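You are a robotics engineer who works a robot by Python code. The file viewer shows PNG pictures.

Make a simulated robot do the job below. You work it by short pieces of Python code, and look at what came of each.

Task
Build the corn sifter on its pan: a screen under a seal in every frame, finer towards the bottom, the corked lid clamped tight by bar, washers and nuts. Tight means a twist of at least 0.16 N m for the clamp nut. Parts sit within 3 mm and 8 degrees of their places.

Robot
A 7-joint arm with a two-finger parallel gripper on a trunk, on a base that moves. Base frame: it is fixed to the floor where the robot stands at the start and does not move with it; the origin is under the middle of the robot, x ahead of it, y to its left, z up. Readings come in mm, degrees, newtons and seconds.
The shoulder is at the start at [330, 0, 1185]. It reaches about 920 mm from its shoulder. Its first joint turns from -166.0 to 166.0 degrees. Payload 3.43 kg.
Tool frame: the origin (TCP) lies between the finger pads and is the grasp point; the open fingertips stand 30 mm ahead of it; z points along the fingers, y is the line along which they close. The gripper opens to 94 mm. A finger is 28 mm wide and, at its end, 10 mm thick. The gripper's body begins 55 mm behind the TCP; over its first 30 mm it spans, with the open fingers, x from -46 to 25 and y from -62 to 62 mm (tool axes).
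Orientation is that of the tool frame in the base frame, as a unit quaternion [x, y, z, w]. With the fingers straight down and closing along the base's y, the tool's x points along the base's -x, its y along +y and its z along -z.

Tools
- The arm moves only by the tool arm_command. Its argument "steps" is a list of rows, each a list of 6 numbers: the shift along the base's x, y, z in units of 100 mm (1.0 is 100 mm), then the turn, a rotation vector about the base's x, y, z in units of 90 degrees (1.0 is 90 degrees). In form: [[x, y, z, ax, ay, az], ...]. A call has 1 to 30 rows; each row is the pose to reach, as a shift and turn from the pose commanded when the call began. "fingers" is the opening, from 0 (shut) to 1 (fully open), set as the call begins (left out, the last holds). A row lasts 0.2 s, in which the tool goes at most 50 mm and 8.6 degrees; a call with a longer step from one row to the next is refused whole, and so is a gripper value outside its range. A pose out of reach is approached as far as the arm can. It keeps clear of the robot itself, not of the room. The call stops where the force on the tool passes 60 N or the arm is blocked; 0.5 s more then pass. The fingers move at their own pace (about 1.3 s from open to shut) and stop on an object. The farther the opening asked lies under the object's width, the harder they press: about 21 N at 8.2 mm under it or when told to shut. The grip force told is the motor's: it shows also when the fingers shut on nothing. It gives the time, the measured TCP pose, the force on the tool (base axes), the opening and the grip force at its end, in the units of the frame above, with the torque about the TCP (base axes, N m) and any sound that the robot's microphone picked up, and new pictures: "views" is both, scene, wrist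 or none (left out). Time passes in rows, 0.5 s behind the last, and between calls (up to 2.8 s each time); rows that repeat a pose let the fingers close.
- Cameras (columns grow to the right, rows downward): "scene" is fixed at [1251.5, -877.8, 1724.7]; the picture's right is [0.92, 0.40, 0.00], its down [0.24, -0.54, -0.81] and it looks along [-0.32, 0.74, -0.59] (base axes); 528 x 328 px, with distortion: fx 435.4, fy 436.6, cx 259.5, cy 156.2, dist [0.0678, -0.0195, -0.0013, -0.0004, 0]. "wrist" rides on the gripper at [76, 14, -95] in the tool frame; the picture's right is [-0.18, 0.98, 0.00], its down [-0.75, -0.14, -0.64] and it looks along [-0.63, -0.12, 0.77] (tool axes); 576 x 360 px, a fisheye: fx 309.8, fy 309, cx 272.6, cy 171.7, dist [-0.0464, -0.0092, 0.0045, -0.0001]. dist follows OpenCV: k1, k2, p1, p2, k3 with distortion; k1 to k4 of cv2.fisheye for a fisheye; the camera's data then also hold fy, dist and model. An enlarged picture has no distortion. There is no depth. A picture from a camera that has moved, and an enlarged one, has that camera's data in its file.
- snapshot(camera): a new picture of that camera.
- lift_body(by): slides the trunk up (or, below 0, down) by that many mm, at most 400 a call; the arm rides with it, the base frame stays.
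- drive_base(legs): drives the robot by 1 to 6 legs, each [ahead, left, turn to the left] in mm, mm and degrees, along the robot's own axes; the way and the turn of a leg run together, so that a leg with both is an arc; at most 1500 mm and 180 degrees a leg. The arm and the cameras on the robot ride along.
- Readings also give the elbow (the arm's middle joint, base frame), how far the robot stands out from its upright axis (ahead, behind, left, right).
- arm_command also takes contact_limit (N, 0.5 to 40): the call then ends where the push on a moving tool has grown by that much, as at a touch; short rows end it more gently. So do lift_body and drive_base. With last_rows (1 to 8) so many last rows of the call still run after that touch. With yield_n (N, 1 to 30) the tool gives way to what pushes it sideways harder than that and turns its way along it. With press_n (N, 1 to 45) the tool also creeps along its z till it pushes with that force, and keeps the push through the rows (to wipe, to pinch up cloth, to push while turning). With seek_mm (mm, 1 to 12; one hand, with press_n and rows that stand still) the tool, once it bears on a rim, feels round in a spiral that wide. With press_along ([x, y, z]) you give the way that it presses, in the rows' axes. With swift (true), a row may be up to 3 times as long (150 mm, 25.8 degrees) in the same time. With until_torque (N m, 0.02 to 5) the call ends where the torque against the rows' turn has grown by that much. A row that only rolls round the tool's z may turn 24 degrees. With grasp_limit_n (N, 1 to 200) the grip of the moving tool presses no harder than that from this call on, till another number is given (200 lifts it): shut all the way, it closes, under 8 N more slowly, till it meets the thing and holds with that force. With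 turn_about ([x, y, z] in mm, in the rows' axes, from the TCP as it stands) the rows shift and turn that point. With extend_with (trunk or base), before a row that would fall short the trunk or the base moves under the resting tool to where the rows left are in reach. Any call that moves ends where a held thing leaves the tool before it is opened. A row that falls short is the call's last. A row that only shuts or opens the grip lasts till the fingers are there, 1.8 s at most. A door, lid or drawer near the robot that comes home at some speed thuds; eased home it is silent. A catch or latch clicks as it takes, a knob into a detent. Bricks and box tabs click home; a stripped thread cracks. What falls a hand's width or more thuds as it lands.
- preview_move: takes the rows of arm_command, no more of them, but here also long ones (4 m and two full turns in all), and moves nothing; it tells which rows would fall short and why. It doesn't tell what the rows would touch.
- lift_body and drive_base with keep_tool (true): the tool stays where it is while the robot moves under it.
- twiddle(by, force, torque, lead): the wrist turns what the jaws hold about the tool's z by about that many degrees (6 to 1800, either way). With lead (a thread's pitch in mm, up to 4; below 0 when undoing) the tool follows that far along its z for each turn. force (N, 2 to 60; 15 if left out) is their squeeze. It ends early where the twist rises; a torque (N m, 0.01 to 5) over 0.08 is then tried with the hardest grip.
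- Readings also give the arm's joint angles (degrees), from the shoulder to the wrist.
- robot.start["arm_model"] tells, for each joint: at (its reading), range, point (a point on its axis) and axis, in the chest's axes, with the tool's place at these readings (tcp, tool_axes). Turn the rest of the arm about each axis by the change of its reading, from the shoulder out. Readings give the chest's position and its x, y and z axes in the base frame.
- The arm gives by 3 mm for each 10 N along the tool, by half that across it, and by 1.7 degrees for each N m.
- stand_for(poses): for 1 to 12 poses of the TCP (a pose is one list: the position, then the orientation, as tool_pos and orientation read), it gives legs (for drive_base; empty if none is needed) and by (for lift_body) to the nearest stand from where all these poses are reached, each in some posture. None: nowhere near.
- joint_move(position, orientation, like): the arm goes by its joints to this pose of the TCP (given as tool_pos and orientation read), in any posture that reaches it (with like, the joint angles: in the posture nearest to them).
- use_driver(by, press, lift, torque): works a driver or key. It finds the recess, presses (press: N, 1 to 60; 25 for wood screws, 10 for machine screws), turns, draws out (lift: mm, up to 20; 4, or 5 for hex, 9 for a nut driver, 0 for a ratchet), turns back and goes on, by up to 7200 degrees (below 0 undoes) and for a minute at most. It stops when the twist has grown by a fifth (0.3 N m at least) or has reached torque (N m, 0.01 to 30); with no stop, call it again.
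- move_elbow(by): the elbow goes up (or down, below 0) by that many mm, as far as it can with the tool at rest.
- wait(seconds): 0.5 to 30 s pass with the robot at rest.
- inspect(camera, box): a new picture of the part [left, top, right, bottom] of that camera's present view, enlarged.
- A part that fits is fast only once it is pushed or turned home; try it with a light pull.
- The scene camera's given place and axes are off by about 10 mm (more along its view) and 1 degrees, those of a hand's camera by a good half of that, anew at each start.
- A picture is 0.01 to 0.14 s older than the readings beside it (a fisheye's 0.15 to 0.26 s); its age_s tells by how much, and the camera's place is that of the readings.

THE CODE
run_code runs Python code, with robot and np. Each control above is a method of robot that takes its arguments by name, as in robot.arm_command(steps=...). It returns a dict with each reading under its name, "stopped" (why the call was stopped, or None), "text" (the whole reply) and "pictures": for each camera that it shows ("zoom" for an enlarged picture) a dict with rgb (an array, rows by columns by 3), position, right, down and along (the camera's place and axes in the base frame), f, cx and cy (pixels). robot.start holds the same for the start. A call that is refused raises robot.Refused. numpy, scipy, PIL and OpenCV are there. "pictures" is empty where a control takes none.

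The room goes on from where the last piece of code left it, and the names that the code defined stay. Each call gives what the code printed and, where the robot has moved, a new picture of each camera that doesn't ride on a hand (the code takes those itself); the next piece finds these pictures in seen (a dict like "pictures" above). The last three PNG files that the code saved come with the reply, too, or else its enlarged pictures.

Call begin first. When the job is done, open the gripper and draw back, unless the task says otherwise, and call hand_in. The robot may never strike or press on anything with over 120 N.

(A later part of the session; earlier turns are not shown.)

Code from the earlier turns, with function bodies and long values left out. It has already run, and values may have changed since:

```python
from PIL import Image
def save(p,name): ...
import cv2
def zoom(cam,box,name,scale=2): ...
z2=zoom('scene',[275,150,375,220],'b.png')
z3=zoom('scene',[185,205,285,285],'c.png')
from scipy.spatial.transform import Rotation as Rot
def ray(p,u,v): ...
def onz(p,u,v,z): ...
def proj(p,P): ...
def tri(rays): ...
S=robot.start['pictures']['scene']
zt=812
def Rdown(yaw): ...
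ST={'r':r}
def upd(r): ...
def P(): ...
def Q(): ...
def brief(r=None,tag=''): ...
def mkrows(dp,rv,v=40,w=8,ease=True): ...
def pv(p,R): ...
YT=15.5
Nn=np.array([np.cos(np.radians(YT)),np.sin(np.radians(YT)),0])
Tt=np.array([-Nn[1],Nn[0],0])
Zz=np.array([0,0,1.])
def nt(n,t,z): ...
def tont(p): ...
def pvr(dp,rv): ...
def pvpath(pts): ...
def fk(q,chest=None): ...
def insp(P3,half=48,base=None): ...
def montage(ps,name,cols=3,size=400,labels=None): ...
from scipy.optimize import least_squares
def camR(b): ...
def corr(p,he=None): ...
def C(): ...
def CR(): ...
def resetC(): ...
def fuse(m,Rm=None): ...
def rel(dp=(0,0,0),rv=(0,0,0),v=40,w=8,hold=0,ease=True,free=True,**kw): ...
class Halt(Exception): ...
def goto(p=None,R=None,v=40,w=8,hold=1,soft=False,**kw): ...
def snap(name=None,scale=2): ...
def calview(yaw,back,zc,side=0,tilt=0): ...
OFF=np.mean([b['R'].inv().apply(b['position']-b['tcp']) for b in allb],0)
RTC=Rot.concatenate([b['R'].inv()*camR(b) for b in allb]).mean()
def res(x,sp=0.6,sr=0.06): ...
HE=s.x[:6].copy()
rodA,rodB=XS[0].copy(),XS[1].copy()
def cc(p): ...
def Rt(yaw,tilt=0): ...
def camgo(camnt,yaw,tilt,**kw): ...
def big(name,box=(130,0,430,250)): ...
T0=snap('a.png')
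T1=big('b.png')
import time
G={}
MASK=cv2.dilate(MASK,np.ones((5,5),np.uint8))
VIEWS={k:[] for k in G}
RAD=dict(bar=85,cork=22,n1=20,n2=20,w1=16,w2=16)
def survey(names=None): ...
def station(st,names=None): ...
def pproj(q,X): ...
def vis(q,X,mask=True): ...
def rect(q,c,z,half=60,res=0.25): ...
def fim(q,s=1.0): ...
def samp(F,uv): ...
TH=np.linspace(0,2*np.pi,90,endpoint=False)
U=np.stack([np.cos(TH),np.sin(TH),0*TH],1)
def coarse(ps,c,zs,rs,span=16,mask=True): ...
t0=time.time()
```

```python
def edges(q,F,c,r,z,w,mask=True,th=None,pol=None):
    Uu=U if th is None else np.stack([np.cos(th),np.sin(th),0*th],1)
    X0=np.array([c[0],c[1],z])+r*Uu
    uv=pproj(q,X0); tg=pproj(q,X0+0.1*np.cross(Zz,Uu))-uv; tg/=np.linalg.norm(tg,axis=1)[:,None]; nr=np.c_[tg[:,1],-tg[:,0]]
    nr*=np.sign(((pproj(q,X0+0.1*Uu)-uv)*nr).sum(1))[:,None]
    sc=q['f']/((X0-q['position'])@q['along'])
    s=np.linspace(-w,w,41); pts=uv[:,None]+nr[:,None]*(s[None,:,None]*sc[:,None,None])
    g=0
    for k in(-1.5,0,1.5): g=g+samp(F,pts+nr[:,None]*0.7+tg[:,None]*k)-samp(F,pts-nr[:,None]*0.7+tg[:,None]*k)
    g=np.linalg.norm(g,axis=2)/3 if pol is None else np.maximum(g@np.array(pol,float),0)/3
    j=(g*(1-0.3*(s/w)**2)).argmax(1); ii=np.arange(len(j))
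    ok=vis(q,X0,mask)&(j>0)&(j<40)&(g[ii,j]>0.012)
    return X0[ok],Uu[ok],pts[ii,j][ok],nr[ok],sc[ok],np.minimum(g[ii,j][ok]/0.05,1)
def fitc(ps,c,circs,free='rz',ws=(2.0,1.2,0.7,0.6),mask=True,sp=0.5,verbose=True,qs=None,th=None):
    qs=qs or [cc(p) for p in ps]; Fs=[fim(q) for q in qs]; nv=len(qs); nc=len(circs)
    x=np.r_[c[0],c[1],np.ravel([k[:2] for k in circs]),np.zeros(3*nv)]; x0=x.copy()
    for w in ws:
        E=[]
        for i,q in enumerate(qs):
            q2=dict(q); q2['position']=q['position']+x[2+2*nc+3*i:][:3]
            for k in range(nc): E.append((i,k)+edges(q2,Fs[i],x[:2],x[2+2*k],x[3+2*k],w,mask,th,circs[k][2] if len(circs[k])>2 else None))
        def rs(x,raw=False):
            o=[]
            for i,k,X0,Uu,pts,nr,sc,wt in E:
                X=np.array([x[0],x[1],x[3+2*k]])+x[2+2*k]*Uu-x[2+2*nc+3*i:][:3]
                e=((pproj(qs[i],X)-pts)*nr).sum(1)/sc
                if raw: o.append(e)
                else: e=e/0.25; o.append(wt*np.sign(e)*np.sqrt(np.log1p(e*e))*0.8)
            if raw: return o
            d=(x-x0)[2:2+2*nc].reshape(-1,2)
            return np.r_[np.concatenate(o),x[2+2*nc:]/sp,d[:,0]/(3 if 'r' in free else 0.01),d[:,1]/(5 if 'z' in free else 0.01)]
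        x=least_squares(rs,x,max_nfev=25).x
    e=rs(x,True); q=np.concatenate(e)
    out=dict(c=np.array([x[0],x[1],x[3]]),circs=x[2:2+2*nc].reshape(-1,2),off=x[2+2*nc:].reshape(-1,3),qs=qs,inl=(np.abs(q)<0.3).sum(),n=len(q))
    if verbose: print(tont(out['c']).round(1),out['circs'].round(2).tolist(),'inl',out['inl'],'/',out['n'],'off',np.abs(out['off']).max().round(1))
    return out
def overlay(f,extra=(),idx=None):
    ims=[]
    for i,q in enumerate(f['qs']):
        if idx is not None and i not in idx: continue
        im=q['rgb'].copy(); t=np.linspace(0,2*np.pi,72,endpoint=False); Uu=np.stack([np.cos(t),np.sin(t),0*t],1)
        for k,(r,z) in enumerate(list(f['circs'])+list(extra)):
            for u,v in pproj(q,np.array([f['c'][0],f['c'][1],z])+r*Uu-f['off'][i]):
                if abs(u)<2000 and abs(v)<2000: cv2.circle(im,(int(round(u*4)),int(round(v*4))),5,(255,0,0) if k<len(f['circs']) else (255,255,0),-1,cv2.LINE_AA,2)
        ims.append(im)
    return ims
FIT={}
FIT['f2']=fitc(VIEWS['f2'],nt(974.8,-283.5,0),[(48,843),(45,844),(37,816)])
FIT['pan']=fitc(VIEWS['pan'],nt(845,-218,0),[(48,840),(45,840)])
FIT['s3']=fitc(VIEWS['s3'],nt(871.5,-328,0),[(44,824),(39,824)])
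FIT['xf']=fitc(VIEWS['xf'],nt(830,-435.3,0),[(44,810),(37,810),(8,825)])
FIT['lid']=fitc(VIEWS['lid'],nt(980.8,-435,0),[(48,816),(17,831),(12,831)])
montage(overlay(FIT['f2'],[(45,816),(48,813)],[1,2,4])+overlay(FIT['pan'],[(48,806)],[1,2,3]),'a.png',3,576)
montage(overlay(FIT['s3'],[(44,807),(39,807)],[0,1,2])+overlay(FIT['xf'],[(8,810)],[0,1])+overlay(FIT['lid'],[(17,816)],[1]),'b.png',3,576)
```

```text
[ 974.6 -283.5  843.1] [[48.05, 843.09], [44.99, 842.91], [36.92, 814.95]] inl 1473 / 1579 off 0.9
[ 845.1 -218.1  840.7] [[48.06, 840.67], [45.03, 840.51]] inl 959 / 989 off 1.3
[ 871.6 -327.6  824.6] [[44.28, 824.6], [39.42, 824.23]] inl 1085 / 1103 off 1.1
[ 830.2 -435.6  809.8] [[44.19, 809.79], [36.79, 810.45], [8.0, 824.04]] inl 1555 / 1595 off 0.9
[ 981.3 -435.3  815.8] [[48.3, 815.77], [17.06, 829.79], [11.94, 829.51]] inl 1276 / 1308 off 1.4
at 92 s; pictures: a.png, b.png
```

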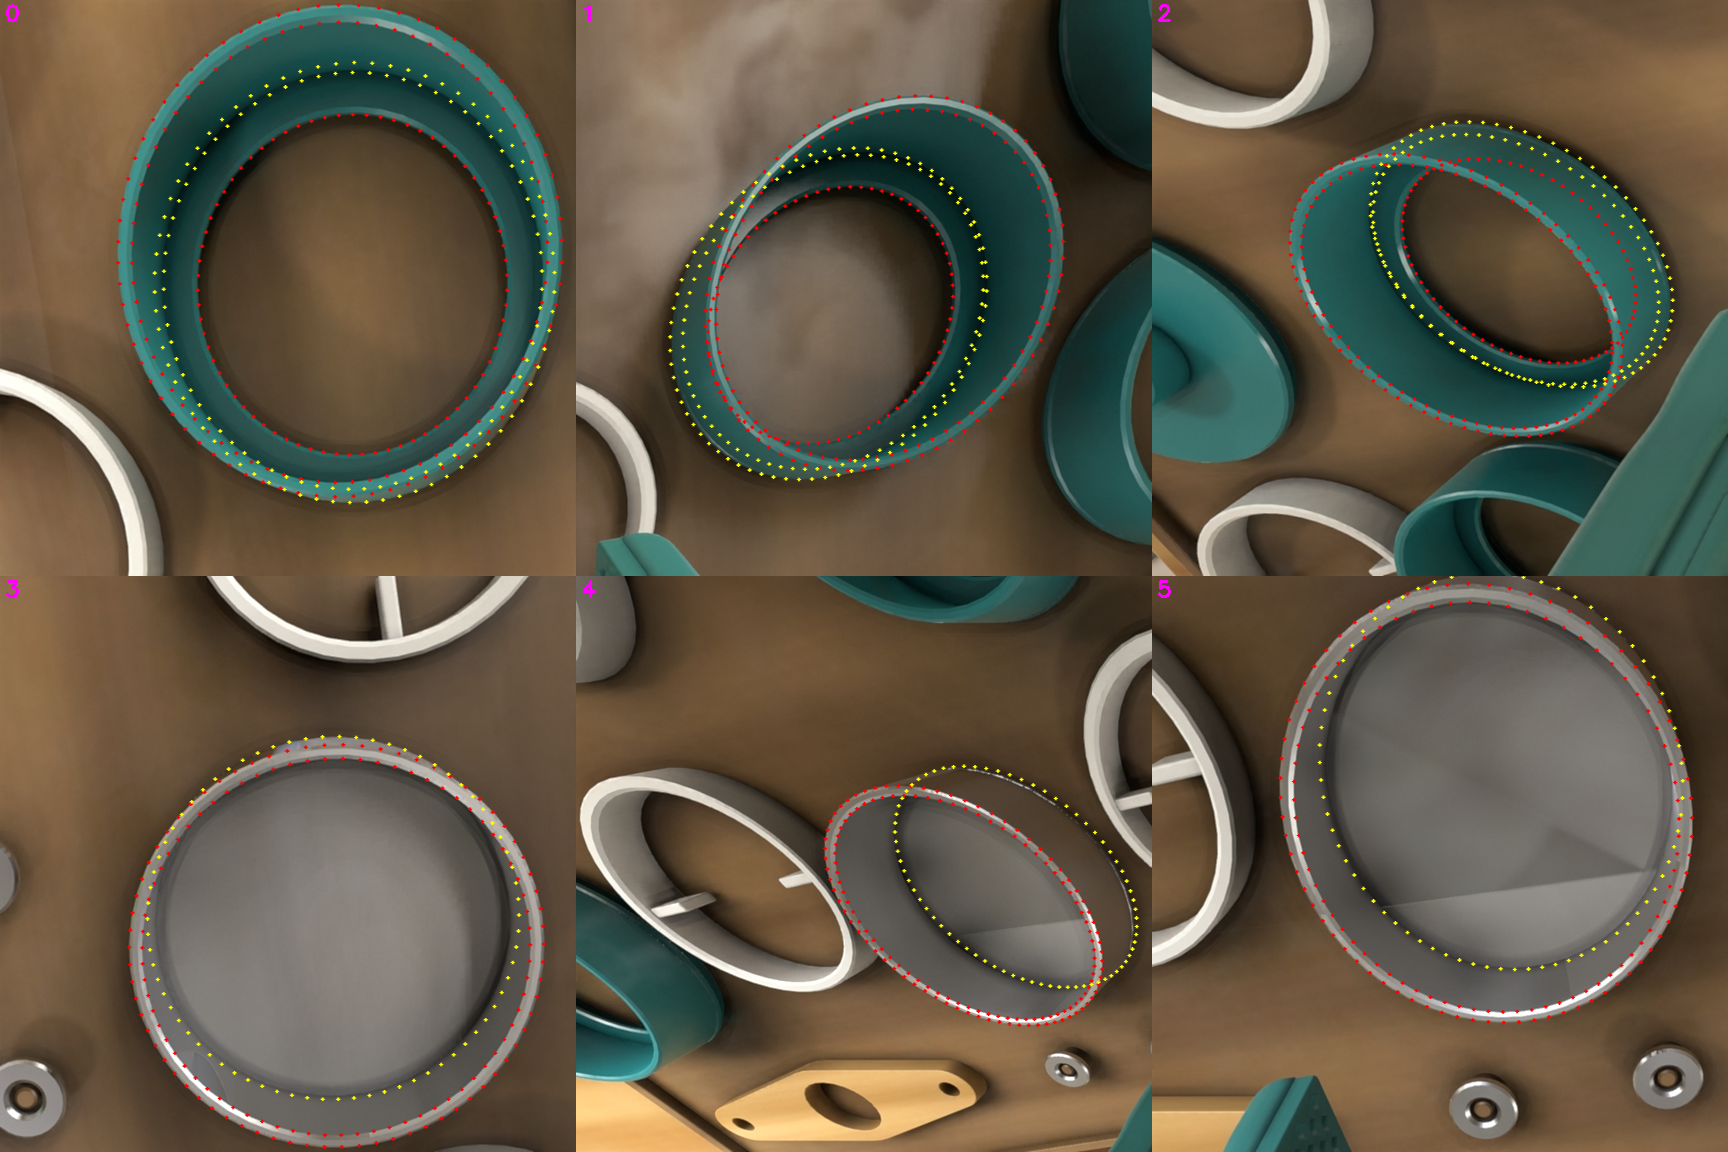

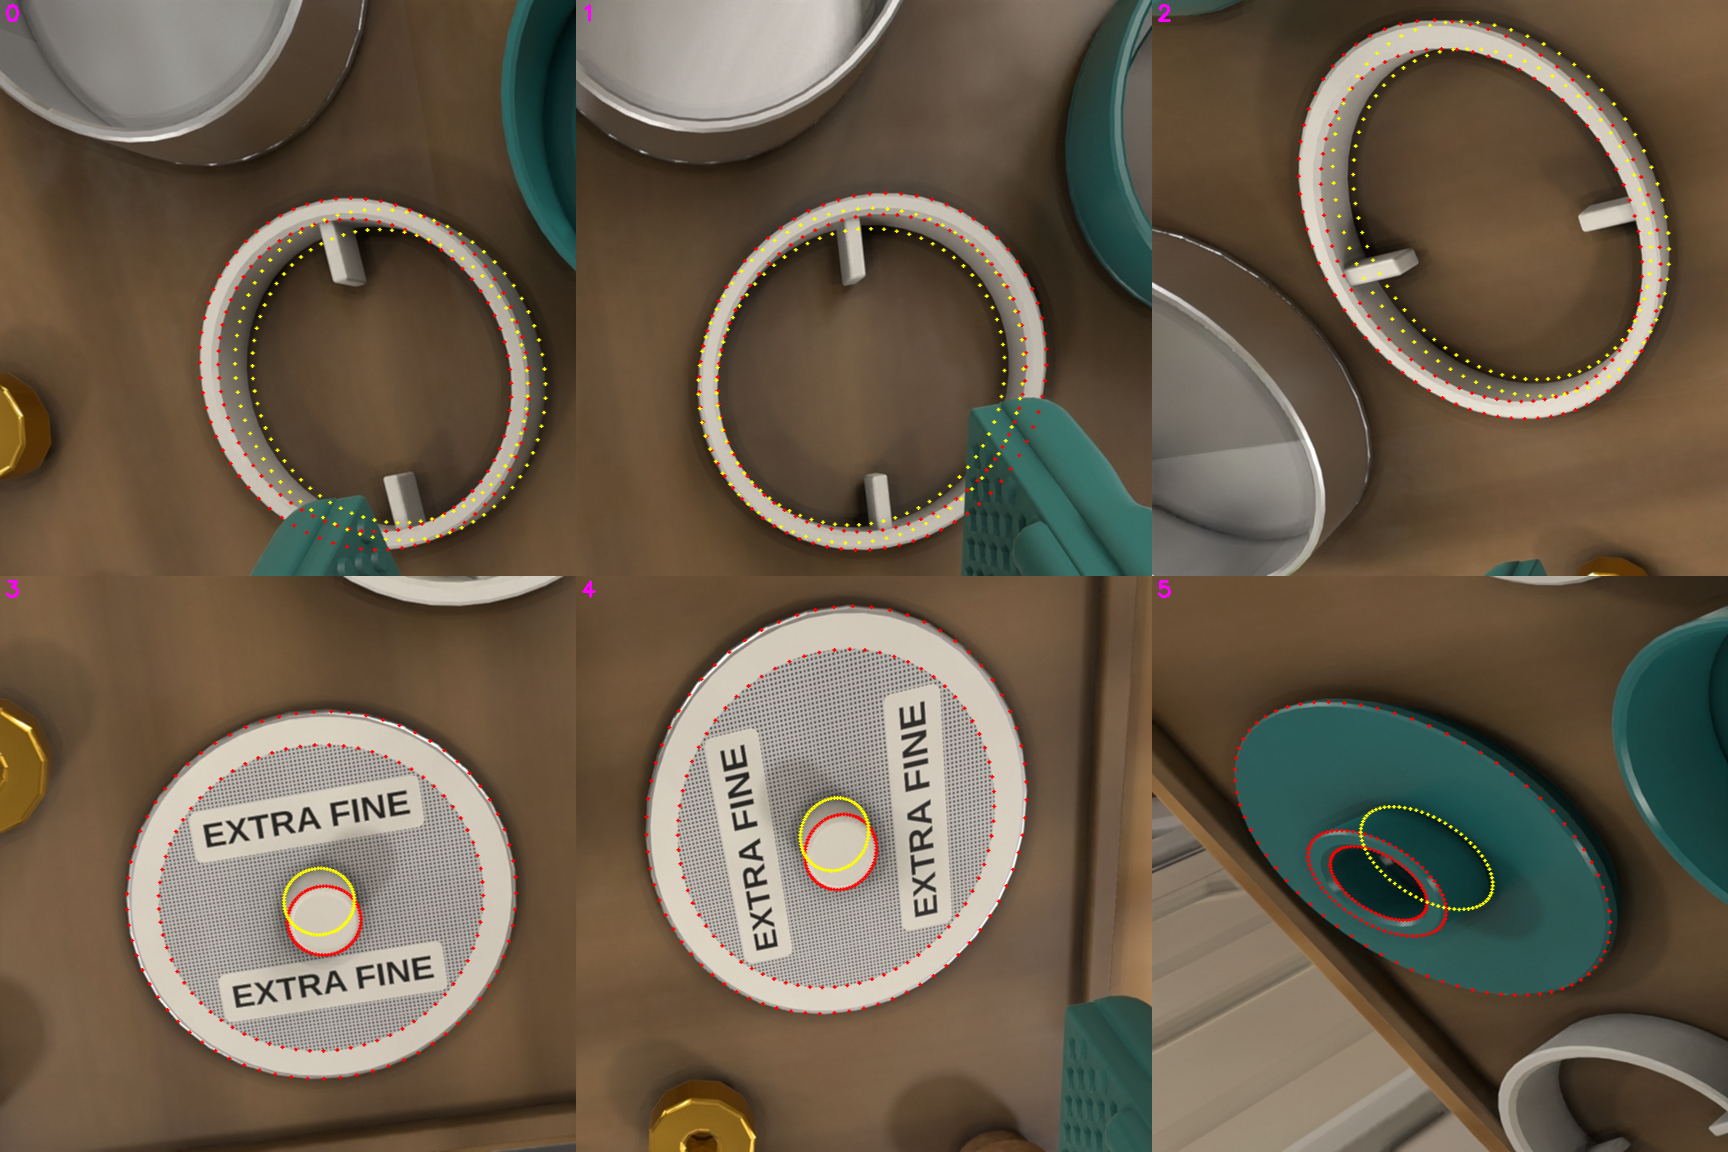

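```python
MOD=dict(f=[(48.05,843.2),(45,843),(36.9,815)],s=[(44.3,824.6),(39.4,824.3)],x=[(44.2,809.8),(36.8,810.4),(8,824.2)])
for n,m in dict(f1='f',f3='f',f4='f',s1='s',s2='s',s4='s',fine='x',med='x',coarse='x').items():
    r0,z0=MOD[m][0]; c=coarse(VIEWS[n],G[n],[z0],[r0])[0][1]
    print(n,end=' '); FIT[n]=fitc(VIEWS[n],c,MOD[m])
for n,zs,rs in [('cork',range(820,845,2),np.arange(12,18,1.)),('n1',range(812,835,2),np.r_[np.arange(11,17,1.)]),('n2',range(812,835,2),np.r_[np.arange(11,17,1.)]),('w1',range(810,828,2),np.arange(8,13,1.)),('w2',range(810,828,2),np.arange(8,13,1.))]:
    o=coarse(VIEWS[n],G[n],zs,rs,span=12)
    print(n,[(round(float(a),2),tont(b).round(1).tolist(),float(r)) for a,b,r in o[:3]])
    FIT[n]=fitc(VIEWS[n],o[0][1],[(o[0][2],o[0][1][2])],ws=(1.2,0.8,0.6))
montage(overlay(FIT['cork'],[(12,807)],[0,1,2])+overlay(FIT['n1'],[(14,807)],[0,1,2])+overlay(FIT['w1'],[(8,807)],[4,5,6]),'a.png',3,480)
montage(VIEWS['bar'],'b.png',3,576)
```

```text
f1 [852.5  -1.4 843.4] [[48.15, 843.38], [45.17, 843.23], [36.97, 816.03]] inl 729 / 914 off 0.9
f3 [1086.2 -216.6  842.5] [[48.01, 842.52], [44.91, 842.31], [36.78, 814.74]] inl 842 / 873 off 1.2
f4 [1087.9 -325.1  842.5] [[48.05, 842.46], [44.94, 842.3], [36.8, 814.69]] inl 838 / 860 off 0.8
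s1 [ 869.3 -110.9  825.8] [[44.09, 825.77], [39.28, 825.43]] inl 1137 / 1169 off 1.3
s2 [ 984.2 -121.3  824.2] [[44.23, 824.23], [39.41, 823.91]] inl 841 / 860 off 1.0
s4 [1087.8 -432.3  825. ] [[44.12, 825.02], [39.29, 824.57]] inl 399 / 404 off 0.7
fine [975.6  -1.7 811. ] [[43.89, 810.95], [36.65, 811.41], [7.93, 824.96]] inl 989 / 1073 off 0.9
med [1087.9  -14.   810.3] [[44.2, 810.27], [36.8, 810.69], [7.95, 824.65]] inl 765 / 806 off 1.7
coarse [1094.2 -114.3  809.3] [[44.3, 809.33], [36.92, 809.91], [7.97, 823.79]] inl 1273 / 1386 off 1.4
cork [(0.52, [730.8, -472.7, 832.0], 15.0), (0.33, [734.3, -468.7, 840.0], 14.0), (0.32, [730.3, -472.7, 820.0], 15.0)]
[ 730.9 -472.4  832.5] [[15.0, 832.5]] inl 261 / 308 off 0.6
n1 [(0.64, [759.7, -391.3, 822.0], 14.0), (0.44, [762.2, -391.3, 822.0], 16.0), (0.43, [759.7, -391.8, 812.0], 15.0)]
[ 760.1 -391.2  822.8] [[14.03, 822.79]] inl 287 / 391 off 1.0
n2 [(0.49, [759.3, -320.9, 822.0], 14.0), (0.41, [758.8, -320.4, 812.0], 15.0), (0.32, [759.3, -321.4, 820.0], 16.0)]
[ 759.7 -320.8  823.1] [[14.25, 823.06]] inl 300 / 377 off 0.8
w1 [(0.58, [758.9, -250.6, 818.0], 11.0), (0.42, [759.9, -247.6, 816.0], 8.0), (0.37, [753.9, -249.6, 810.0], 11.0)]
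[ 758.7 -250.6  817.4] [[10.91, 817.42]] inl 449 / 509 off 1.1
w2 [(0.66, [758.1, -190.4, 818.0], 11.0), (0.47, [758.1, -186.9, 818.0], 8.0), (0.45, [756.1, -191.9, 810.0], 11.0)]
[ 758.5 -190.3  818.4] [[10.94, 818.4]] inl 410 / 453 off 1.0
at 92 s; pictures: a.png, b.png
```

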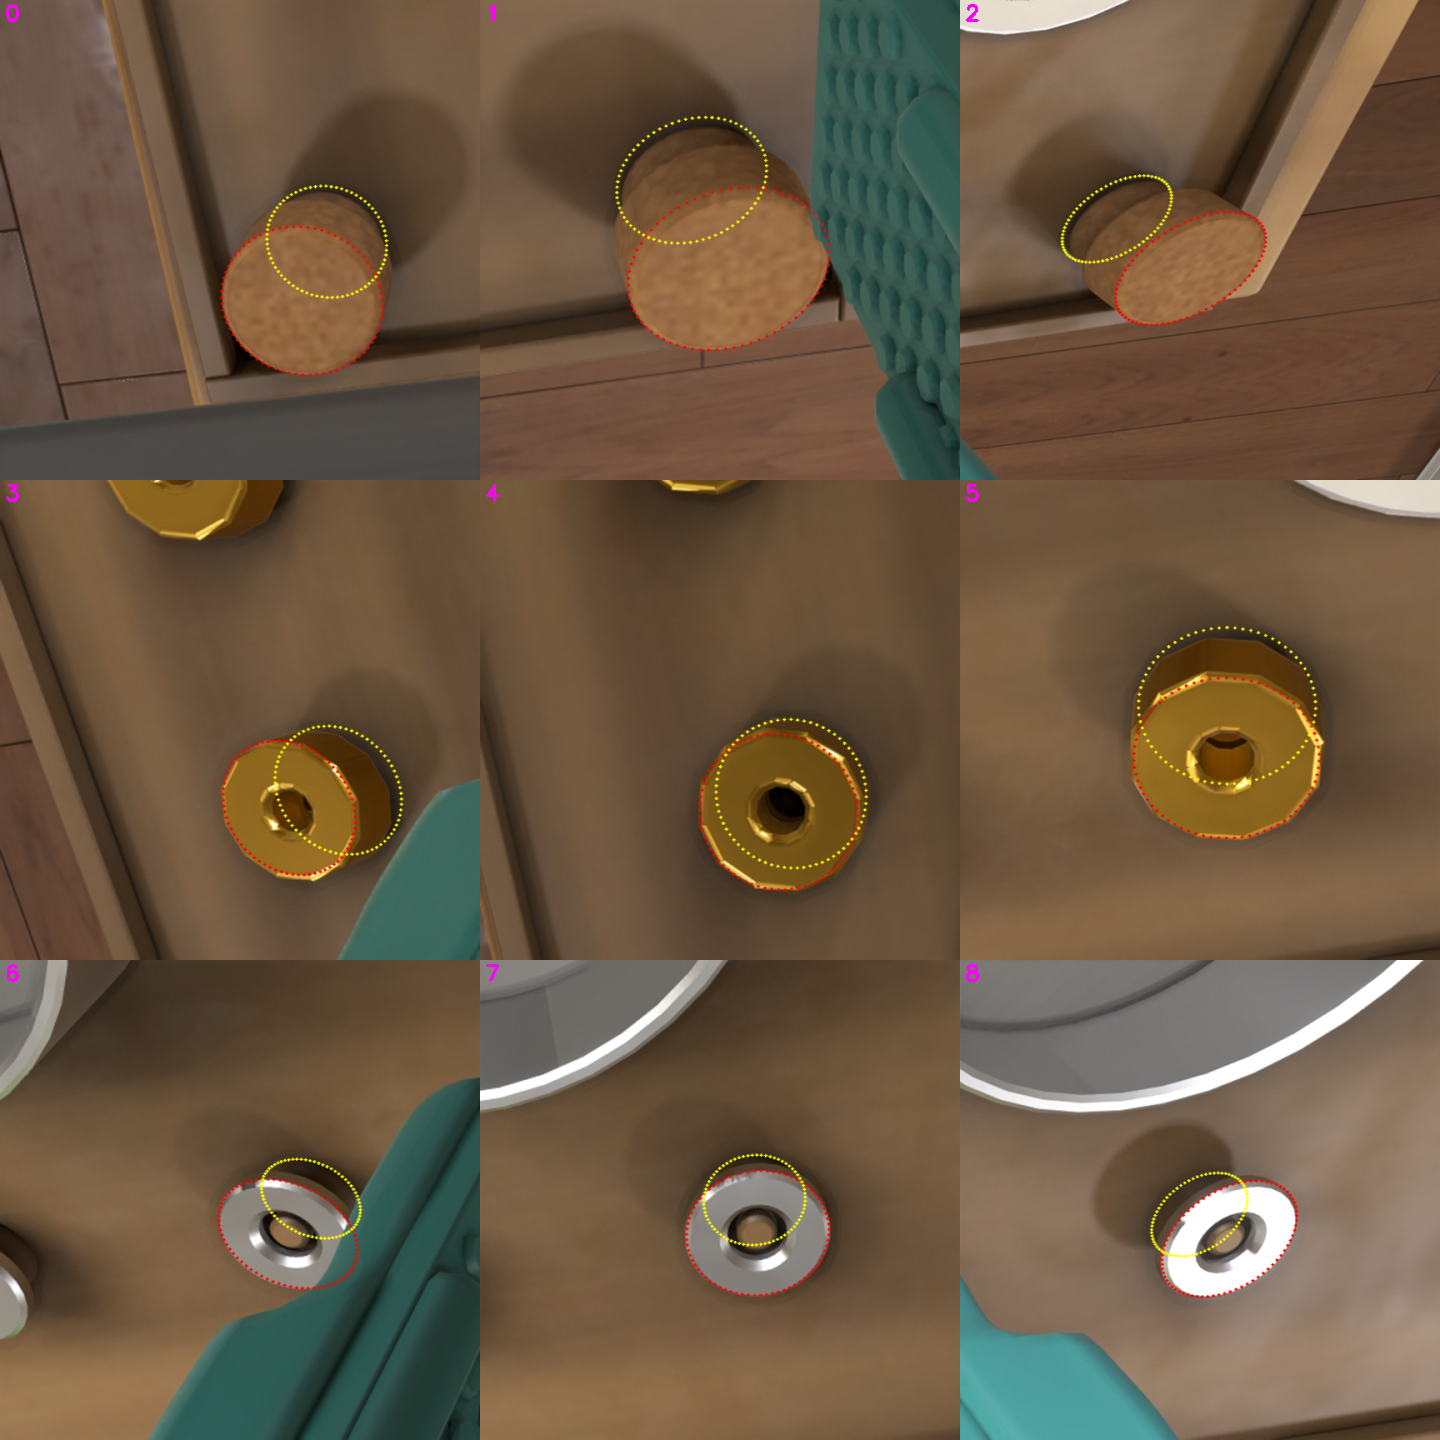

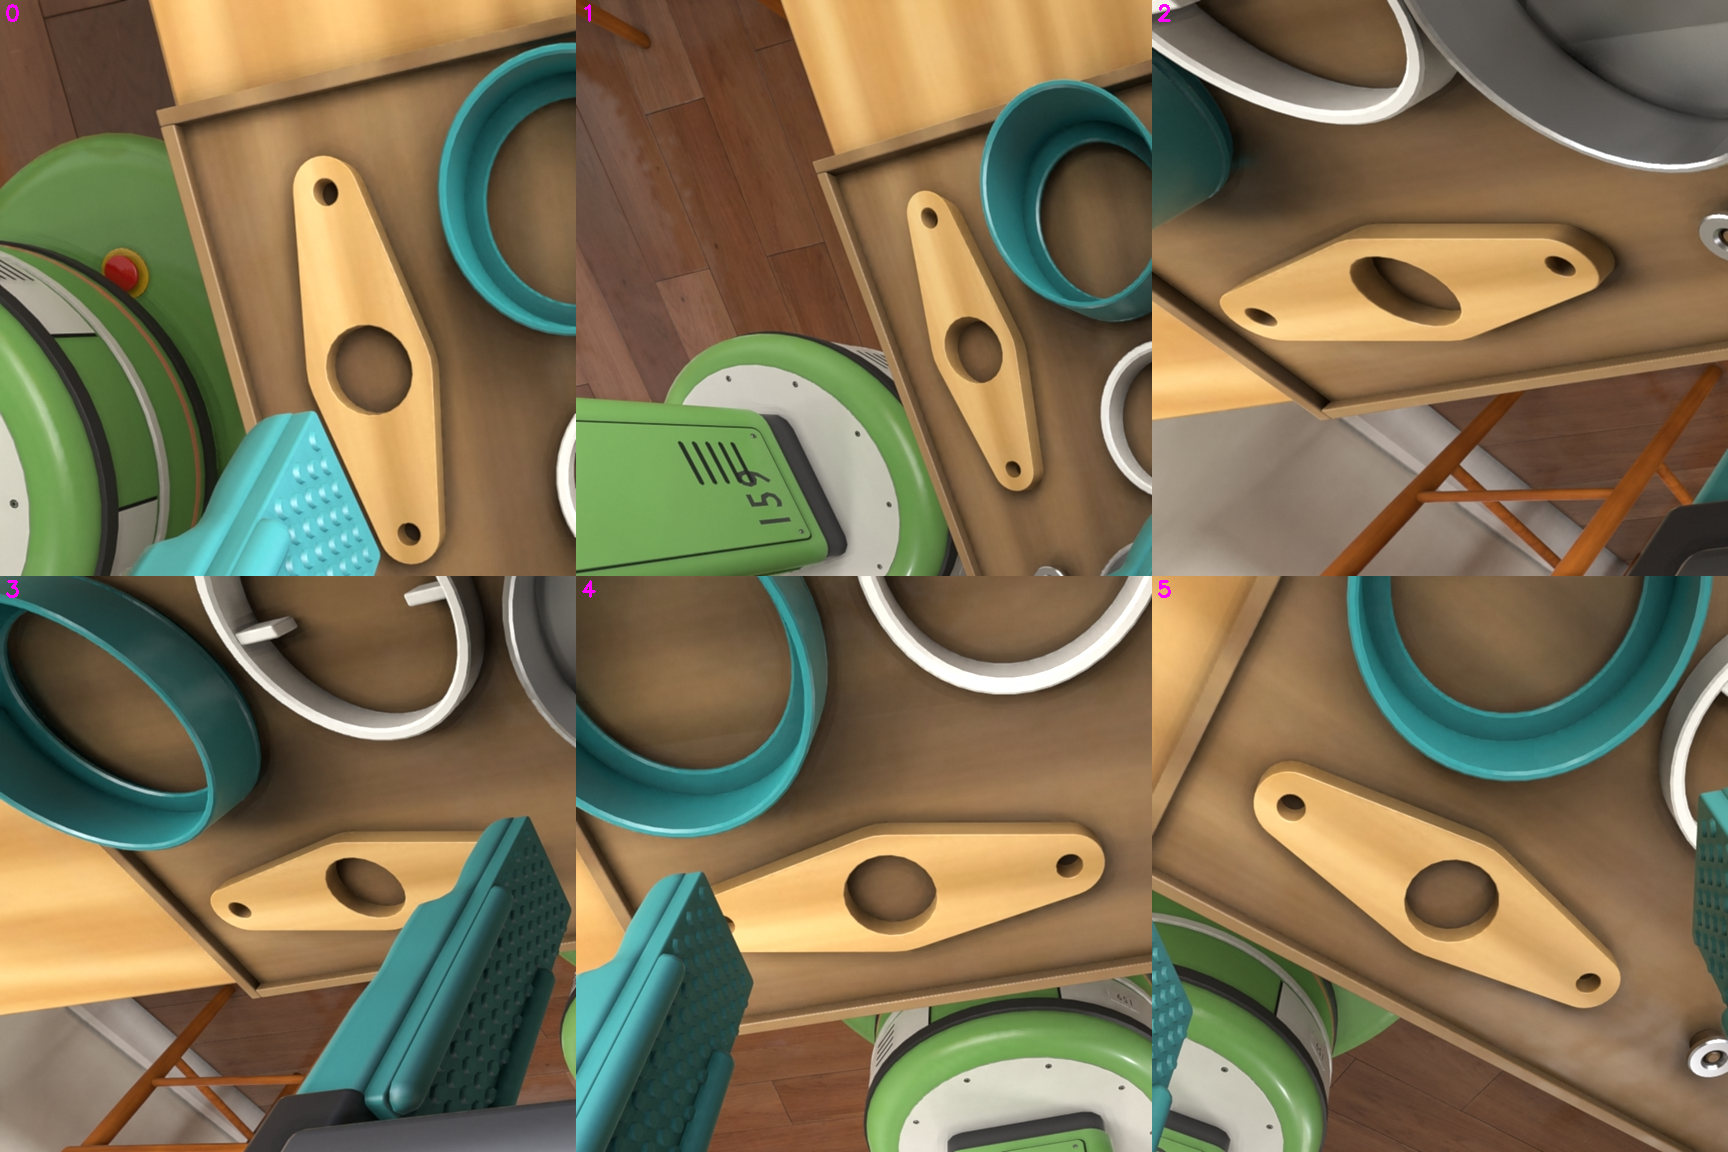

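```python
goto(nt(1000,-200,1010),Rt(-20,10)); SL=[snap('c.png')]
goto(nt(950,130,960),Rt(0,0),hold=2); SL.append(snap())
u,v=proj(S,C()+[0,0,90])[0]; H1=zoom('scene',[int(u-75),int(v-47),int(u+75),int(v+47)],'a.png'); H1['C']=C(); H1['CR']=CR()
goto(None,Rt(-90,0),hold=2)
H2=zoom('scene',[int(u-75),int(v-47),int(u+75),int(v+47)],'b.png'); H2['C']=C(); H2['CR']=CR()
brief()
```

```text
t 99.5 p [881.0, 380.4, 960.0] yaw,rx,ry [-74.5  -0.1  -0.1] F [-0.3, 0.9, -0.2] T [-0.04, -0.01, -0.02] w 94.0 g 0.1 | stop: None ['mean force: [-0.05, -0.05, -0.29]', "joints allow a turn about the tool's z of: [190.0, -160.0]", 'stops so far: 2']
at 100 s; pictures: scene, c.png, a.png, b.png
```

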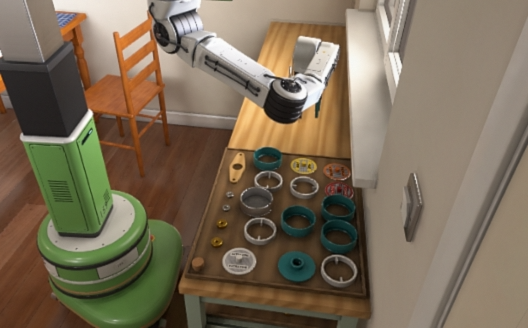

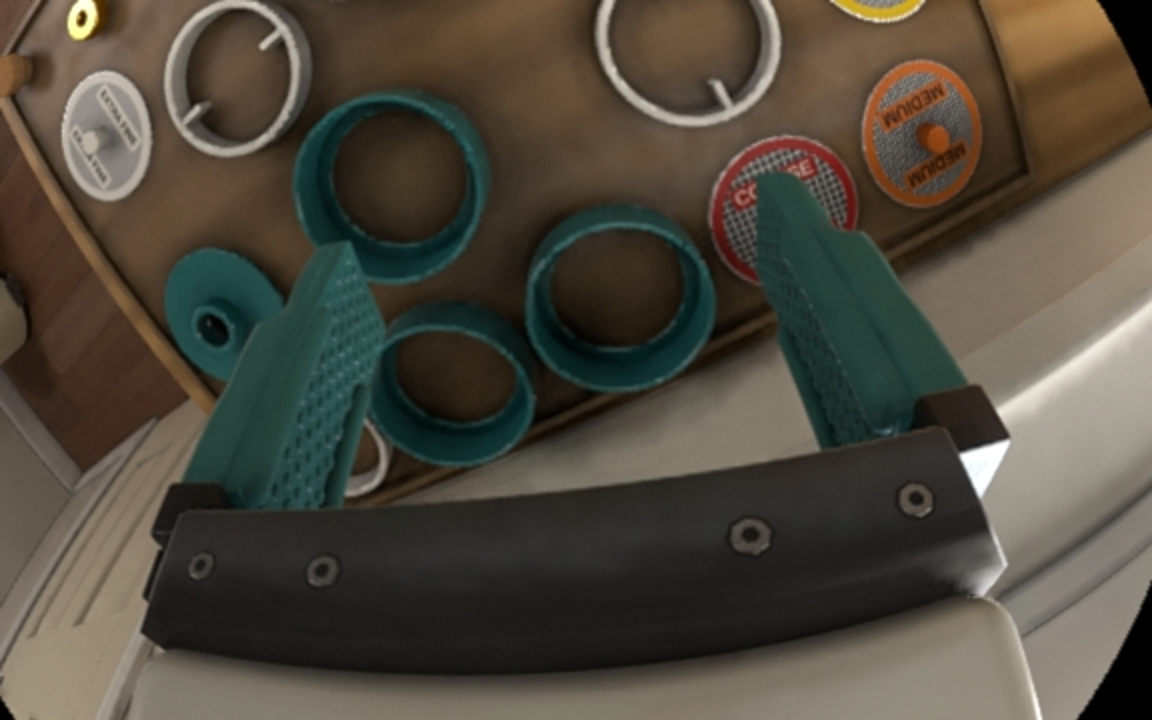

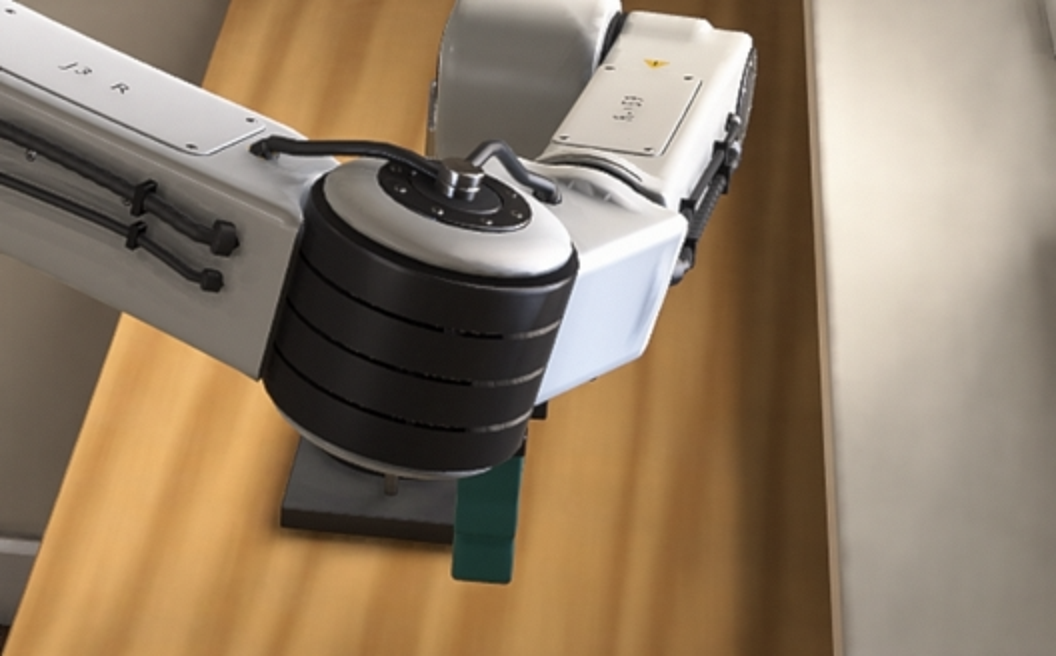

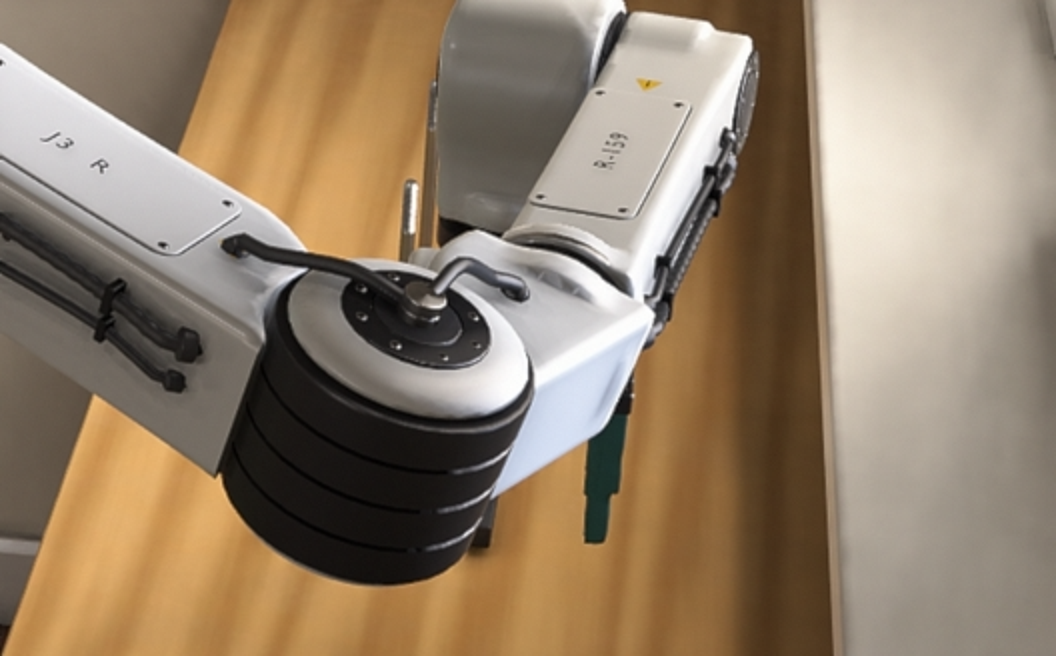

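```python
_b=brief
def brief(r=None,tag=''):
    r=r or ST['r']
    R=Rot.from_quat(r['orientation']); e=(Rdown(YT).inv()*R).as_euler('ZYX',degrees=True)
    extra=[l for l in r['text'].split('\n') if not any(l.startswith(k) for k in ('time','tool_pos','orientation','force:','ft_torque','grip_','joint angles','elbow','trunk travel','robot x','stands out','chest','joints allow','stops so far'))]
    print(tag,'t',r['time'],'ntz',tont(np.array(r['tool_pos'])).round(1),'C',tont(C()).round(1),'yaw,tilt,roll',(e*[-1,1,1]).round(1),'F',tont(np.array(r['force'])).round(1),'T',tont(np.array(r['ft_torque'])).round(2),'w',r['grip_width'],'g',r['grip_force'],'elb',tont(np.array(r['elbow'])).round(),'j',np.round(r['joint angles']).astype(int),'| stop:',r['stopped'],extra if extra else '')
brief()
goto(nt(950,-380,930),Rt(-90,0),hold=2); brief(); SL.append(snap())
u,v=proj(S,C()+[0,0,80])[0]; box=[int(u-90),int(v-56),int(u+90),int(v+56)]; H1=zoom('scene',box,'a.png'); H1['C']=C(); H1['CR']=CR()
goto(None,Rt(-180,0),hold=2); brief()
H2=zoom('scene',box,'b.png'); H2['C']=C(); H2['CR']=CR()
```

```text
t 99.5 ntz [950.6 131.1 960. ] C [950.3 130.4 959.5] yaw,tilt,roll [-90.   -0.1  -0.1] F [-0.   0.9 -0.2] T [-0.04  0.   -0.02] w 94.0 g 0.1 elb [ 910. -198. 1161.] j [  38   74  -94  111 -106   92  -12] | stop: None ['mean force: [-0.05, -0.05, -0.29]']
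 t 103.1 ntz [ 948.9 -380.1  929.4] C [ 949.5 -380.1  929.7] yaw,tilt,roll [-89.8  -0.2  -0.1] F [ 0.5 -0.4  0.2] T [ 0.04 -0.02  0.02] w 94.0 g 0.0 elb [ 624. -404. 1206.] j [  95   82 -101   88  -97   78  -91] | stop: None ['mean force: [0.18, -0.18, 0.14]']
 t 106.2 ntz [ 950.3 -380.3  929.8] C [ 949.8 -380.2  929.7] yaw,tilt,roll [179.9  -0.1   0.2] F [ 0.4 -0.2  0.6] T [-0.02 -0.03 -0.03] w 94.0 g 0.0 elb [ 622. -399. 1184.] j [  96   78  -97   88 -101   83   -2] | stop: None ['mean force: [0.47, -0.29, -0.52]']
at 106 s; pictures: scene, a.png, b.png
```

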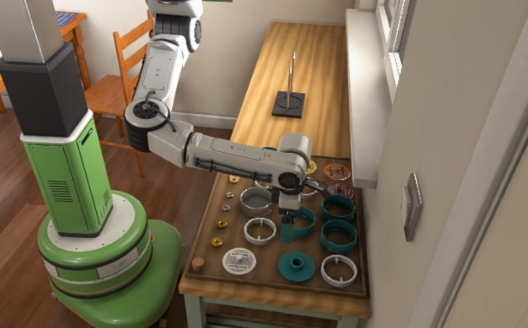

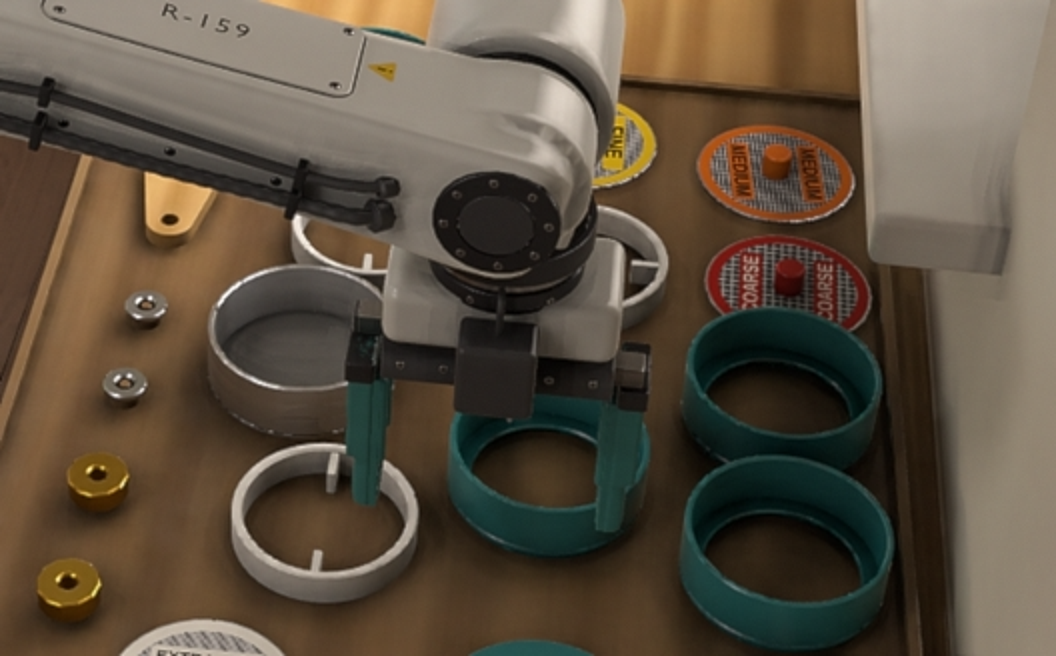

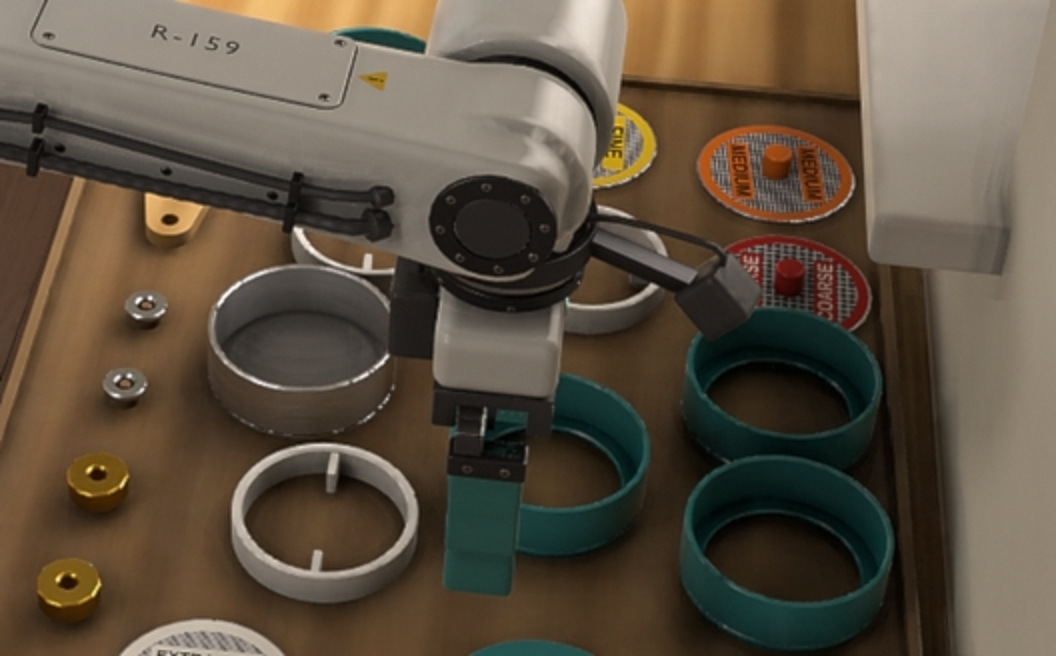

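```python
def top(n,z=None):
    c=FIT[n]['c'].copy()
    if z is not None: c[2]=z
    return c
sp=[(H1,776,153,top('med',824.6)),(H1,790,270,top('coarse',824.2)),(H1,146,303,top('w2')),(H1,126,381,top('w1')),(H1,98,474,top('n2')),(H1,68,581,top('n1')),(z3,223,468,top('cork')),(z3,561,428,top('xf',824.4)),(z2,329,117,top('fine',824.6))]
zr=zoom('scene',[265,45,315,80],'b.png'); sp+=[(zr,531,398,rodA),(zr,600,127,rodB)]
def sc(p,x):
    q=dict(p); q['position']=np.array(p['position'])+x[:3]; dR=Rot.from_rotvec(x[3:6],degrees=True)
    for k in('right','down','along'): q[k]=dR.apply(np.array(p[k],float))
    return q
def rs(x): return np.r_[np.concatenate([(proj(sc(p,x),X)[0]-[u/2-.25,v/2-.25])/p['f']*1300/0.8 for p,u,v,X in sp]),x[:3]/12,x[3:]/1]
ss=least_squares(rs,np.zeros(6)); SX=ss.x; print(SX.round(2),ss.fun.round(1))
T0c=corr(T0)
for a,b in [((869,217),(1031,535)),((870,262),(1012,520))]:
    X,e=tri([ray(sc(H1,SX),a[0]/2,a[1]/2),ray(T0c,b[0]/2,b[1]/2)]); print(tont(X).round(1),e)
for u,v in [(1062,540),(1040,32)]: print(tont(onz(sc(S,SX),u/3,v/3,X[2]+25)))
print('wall',tont(onz(T0c,968/2,330/2,803)),tont(onz(T0c,935/2,20/2,803)))
Image.fromarray(T0['rgb'][:300,400:]).resize((704,1200),Image.BICUBIC).save('a.png')
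Image.fromarray(SL[-1]['rgb']).resize((1152,720),Image.BICUBIC).save('b.png')
```

```text
[-7.67 -3.25 -4.41  0.15 -1.46 -0.16] [ 0.5 -0.2 -0.  -0.5  0.1  0.3 -1.2  1.5 -0.3  0.2 -0.4  1.6  0.8 -2.   0.2 -0.2 -0.5 -0.5  0.6  0.4  0.2 -0.4 -0.6 -0.3 -0.4  0.1 -1.5 -0.2]
[1110.5 -254.   979.3] [2.8505749153308693, 2.850574915330726]
[1113.5 -258.3  955.5] [1.7873820429792662, 1.7873820429791634]
[1110.43684003 -262.06453645  980.53730762]
[1121.15657156 1095.24371546  980.53730762]
wall [1169.01209607 -191.04805237  803.        ] [1170.04304796   45.08564206  803.        ]
at 106 s; pictures: a.png, b.png
```

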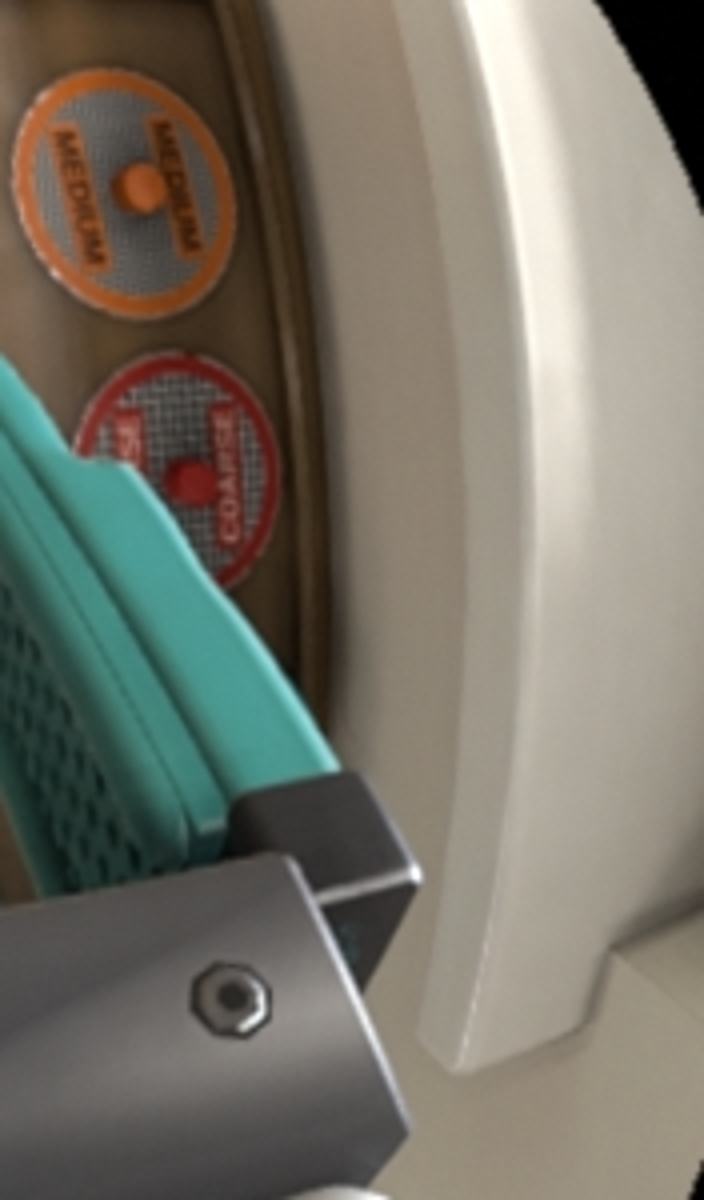

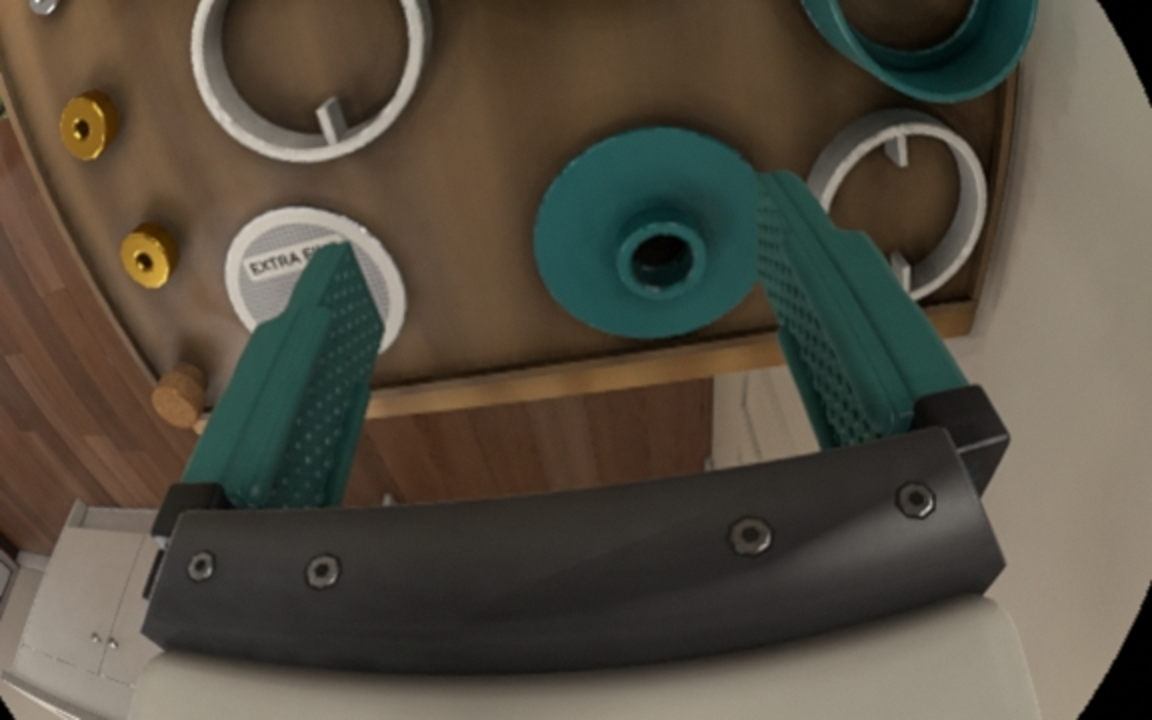

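```python
o,d=ray(sc(S,SX),411,207); k=(1165-o@Nn)/(d@Nn); print('switch',tont(o+k*d))
def toolcam(p,he=None):
    # picture's camera expressed in the tool frame (free of pose noise)
    he=HE if he is None else he
    b=p.get('base',p); Rc=camR(b); Rtc=RTC*Rot.from_rotvec(he[3:],degrees=True)
    q=dict(p); q['position']=OFF+RTC.apply(he[:3])
    for k in('right','down','along'): q[k]=Rtc.apply(Rc.inv().apply(np.array(p[k],float)))
    return q
def grip(w,hold=1,**kw):
    return rel(hold=hold,fingers=float(np.clip(w/94,0,1)),**kw)
def inspt(Xt,half=40,b=None):
    b=b or snap(); u,v=proj(toolcam(b),Xt)[0]
    box=[int(round(x)) for x in (max(0,u-half),max(0,v-half),min(576,u+half),min(360,v+half))]
    p=robot.inspect(camera='wrist',box=box)['pictures']['zoom']; p['base']=b; return p
FP=[]
goto(nt(950,-100,960),Rt(-90,0))
ims=[]
for w in (94,50,10):
    r=grip(w,hold=6); ww=r['grip_width']; print(ww)
    for sgn in((-1,1) if w>20 else (0,)):
        p=inspt([3,sgn*(ww/2+4),26],36); p['w']=ww; FP.append(p); q=toolcam(p); im=p['rgb'].copy()
        for s2 in(-1,1):
            for a,b in [((14,0,30),(-14,0,30)),((14,0,30),(14,10,30)),((14,0,30),(14,0,10)),((-14,0,30),(-14,0,10))]:
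                A=pproj(q,np.array([a[0],s2*(ww/2+a[1]),a[2]])); B=pproj(q,np.array([b[0],s2*(ww/2+b[1]),b[2]]))
                cv2.line(im,tuple(np.round(A).astype(int)),tuple(np.round(B).astype(int)),(255,0,0),1)
        ims.append(im)
montage(ims,'a.png',3,576)
```

```text
switch [1165.         -582.54076051 1191.14846449]
94.0
49.5
9.0
at 116 s; pictures: scene, a.png
```

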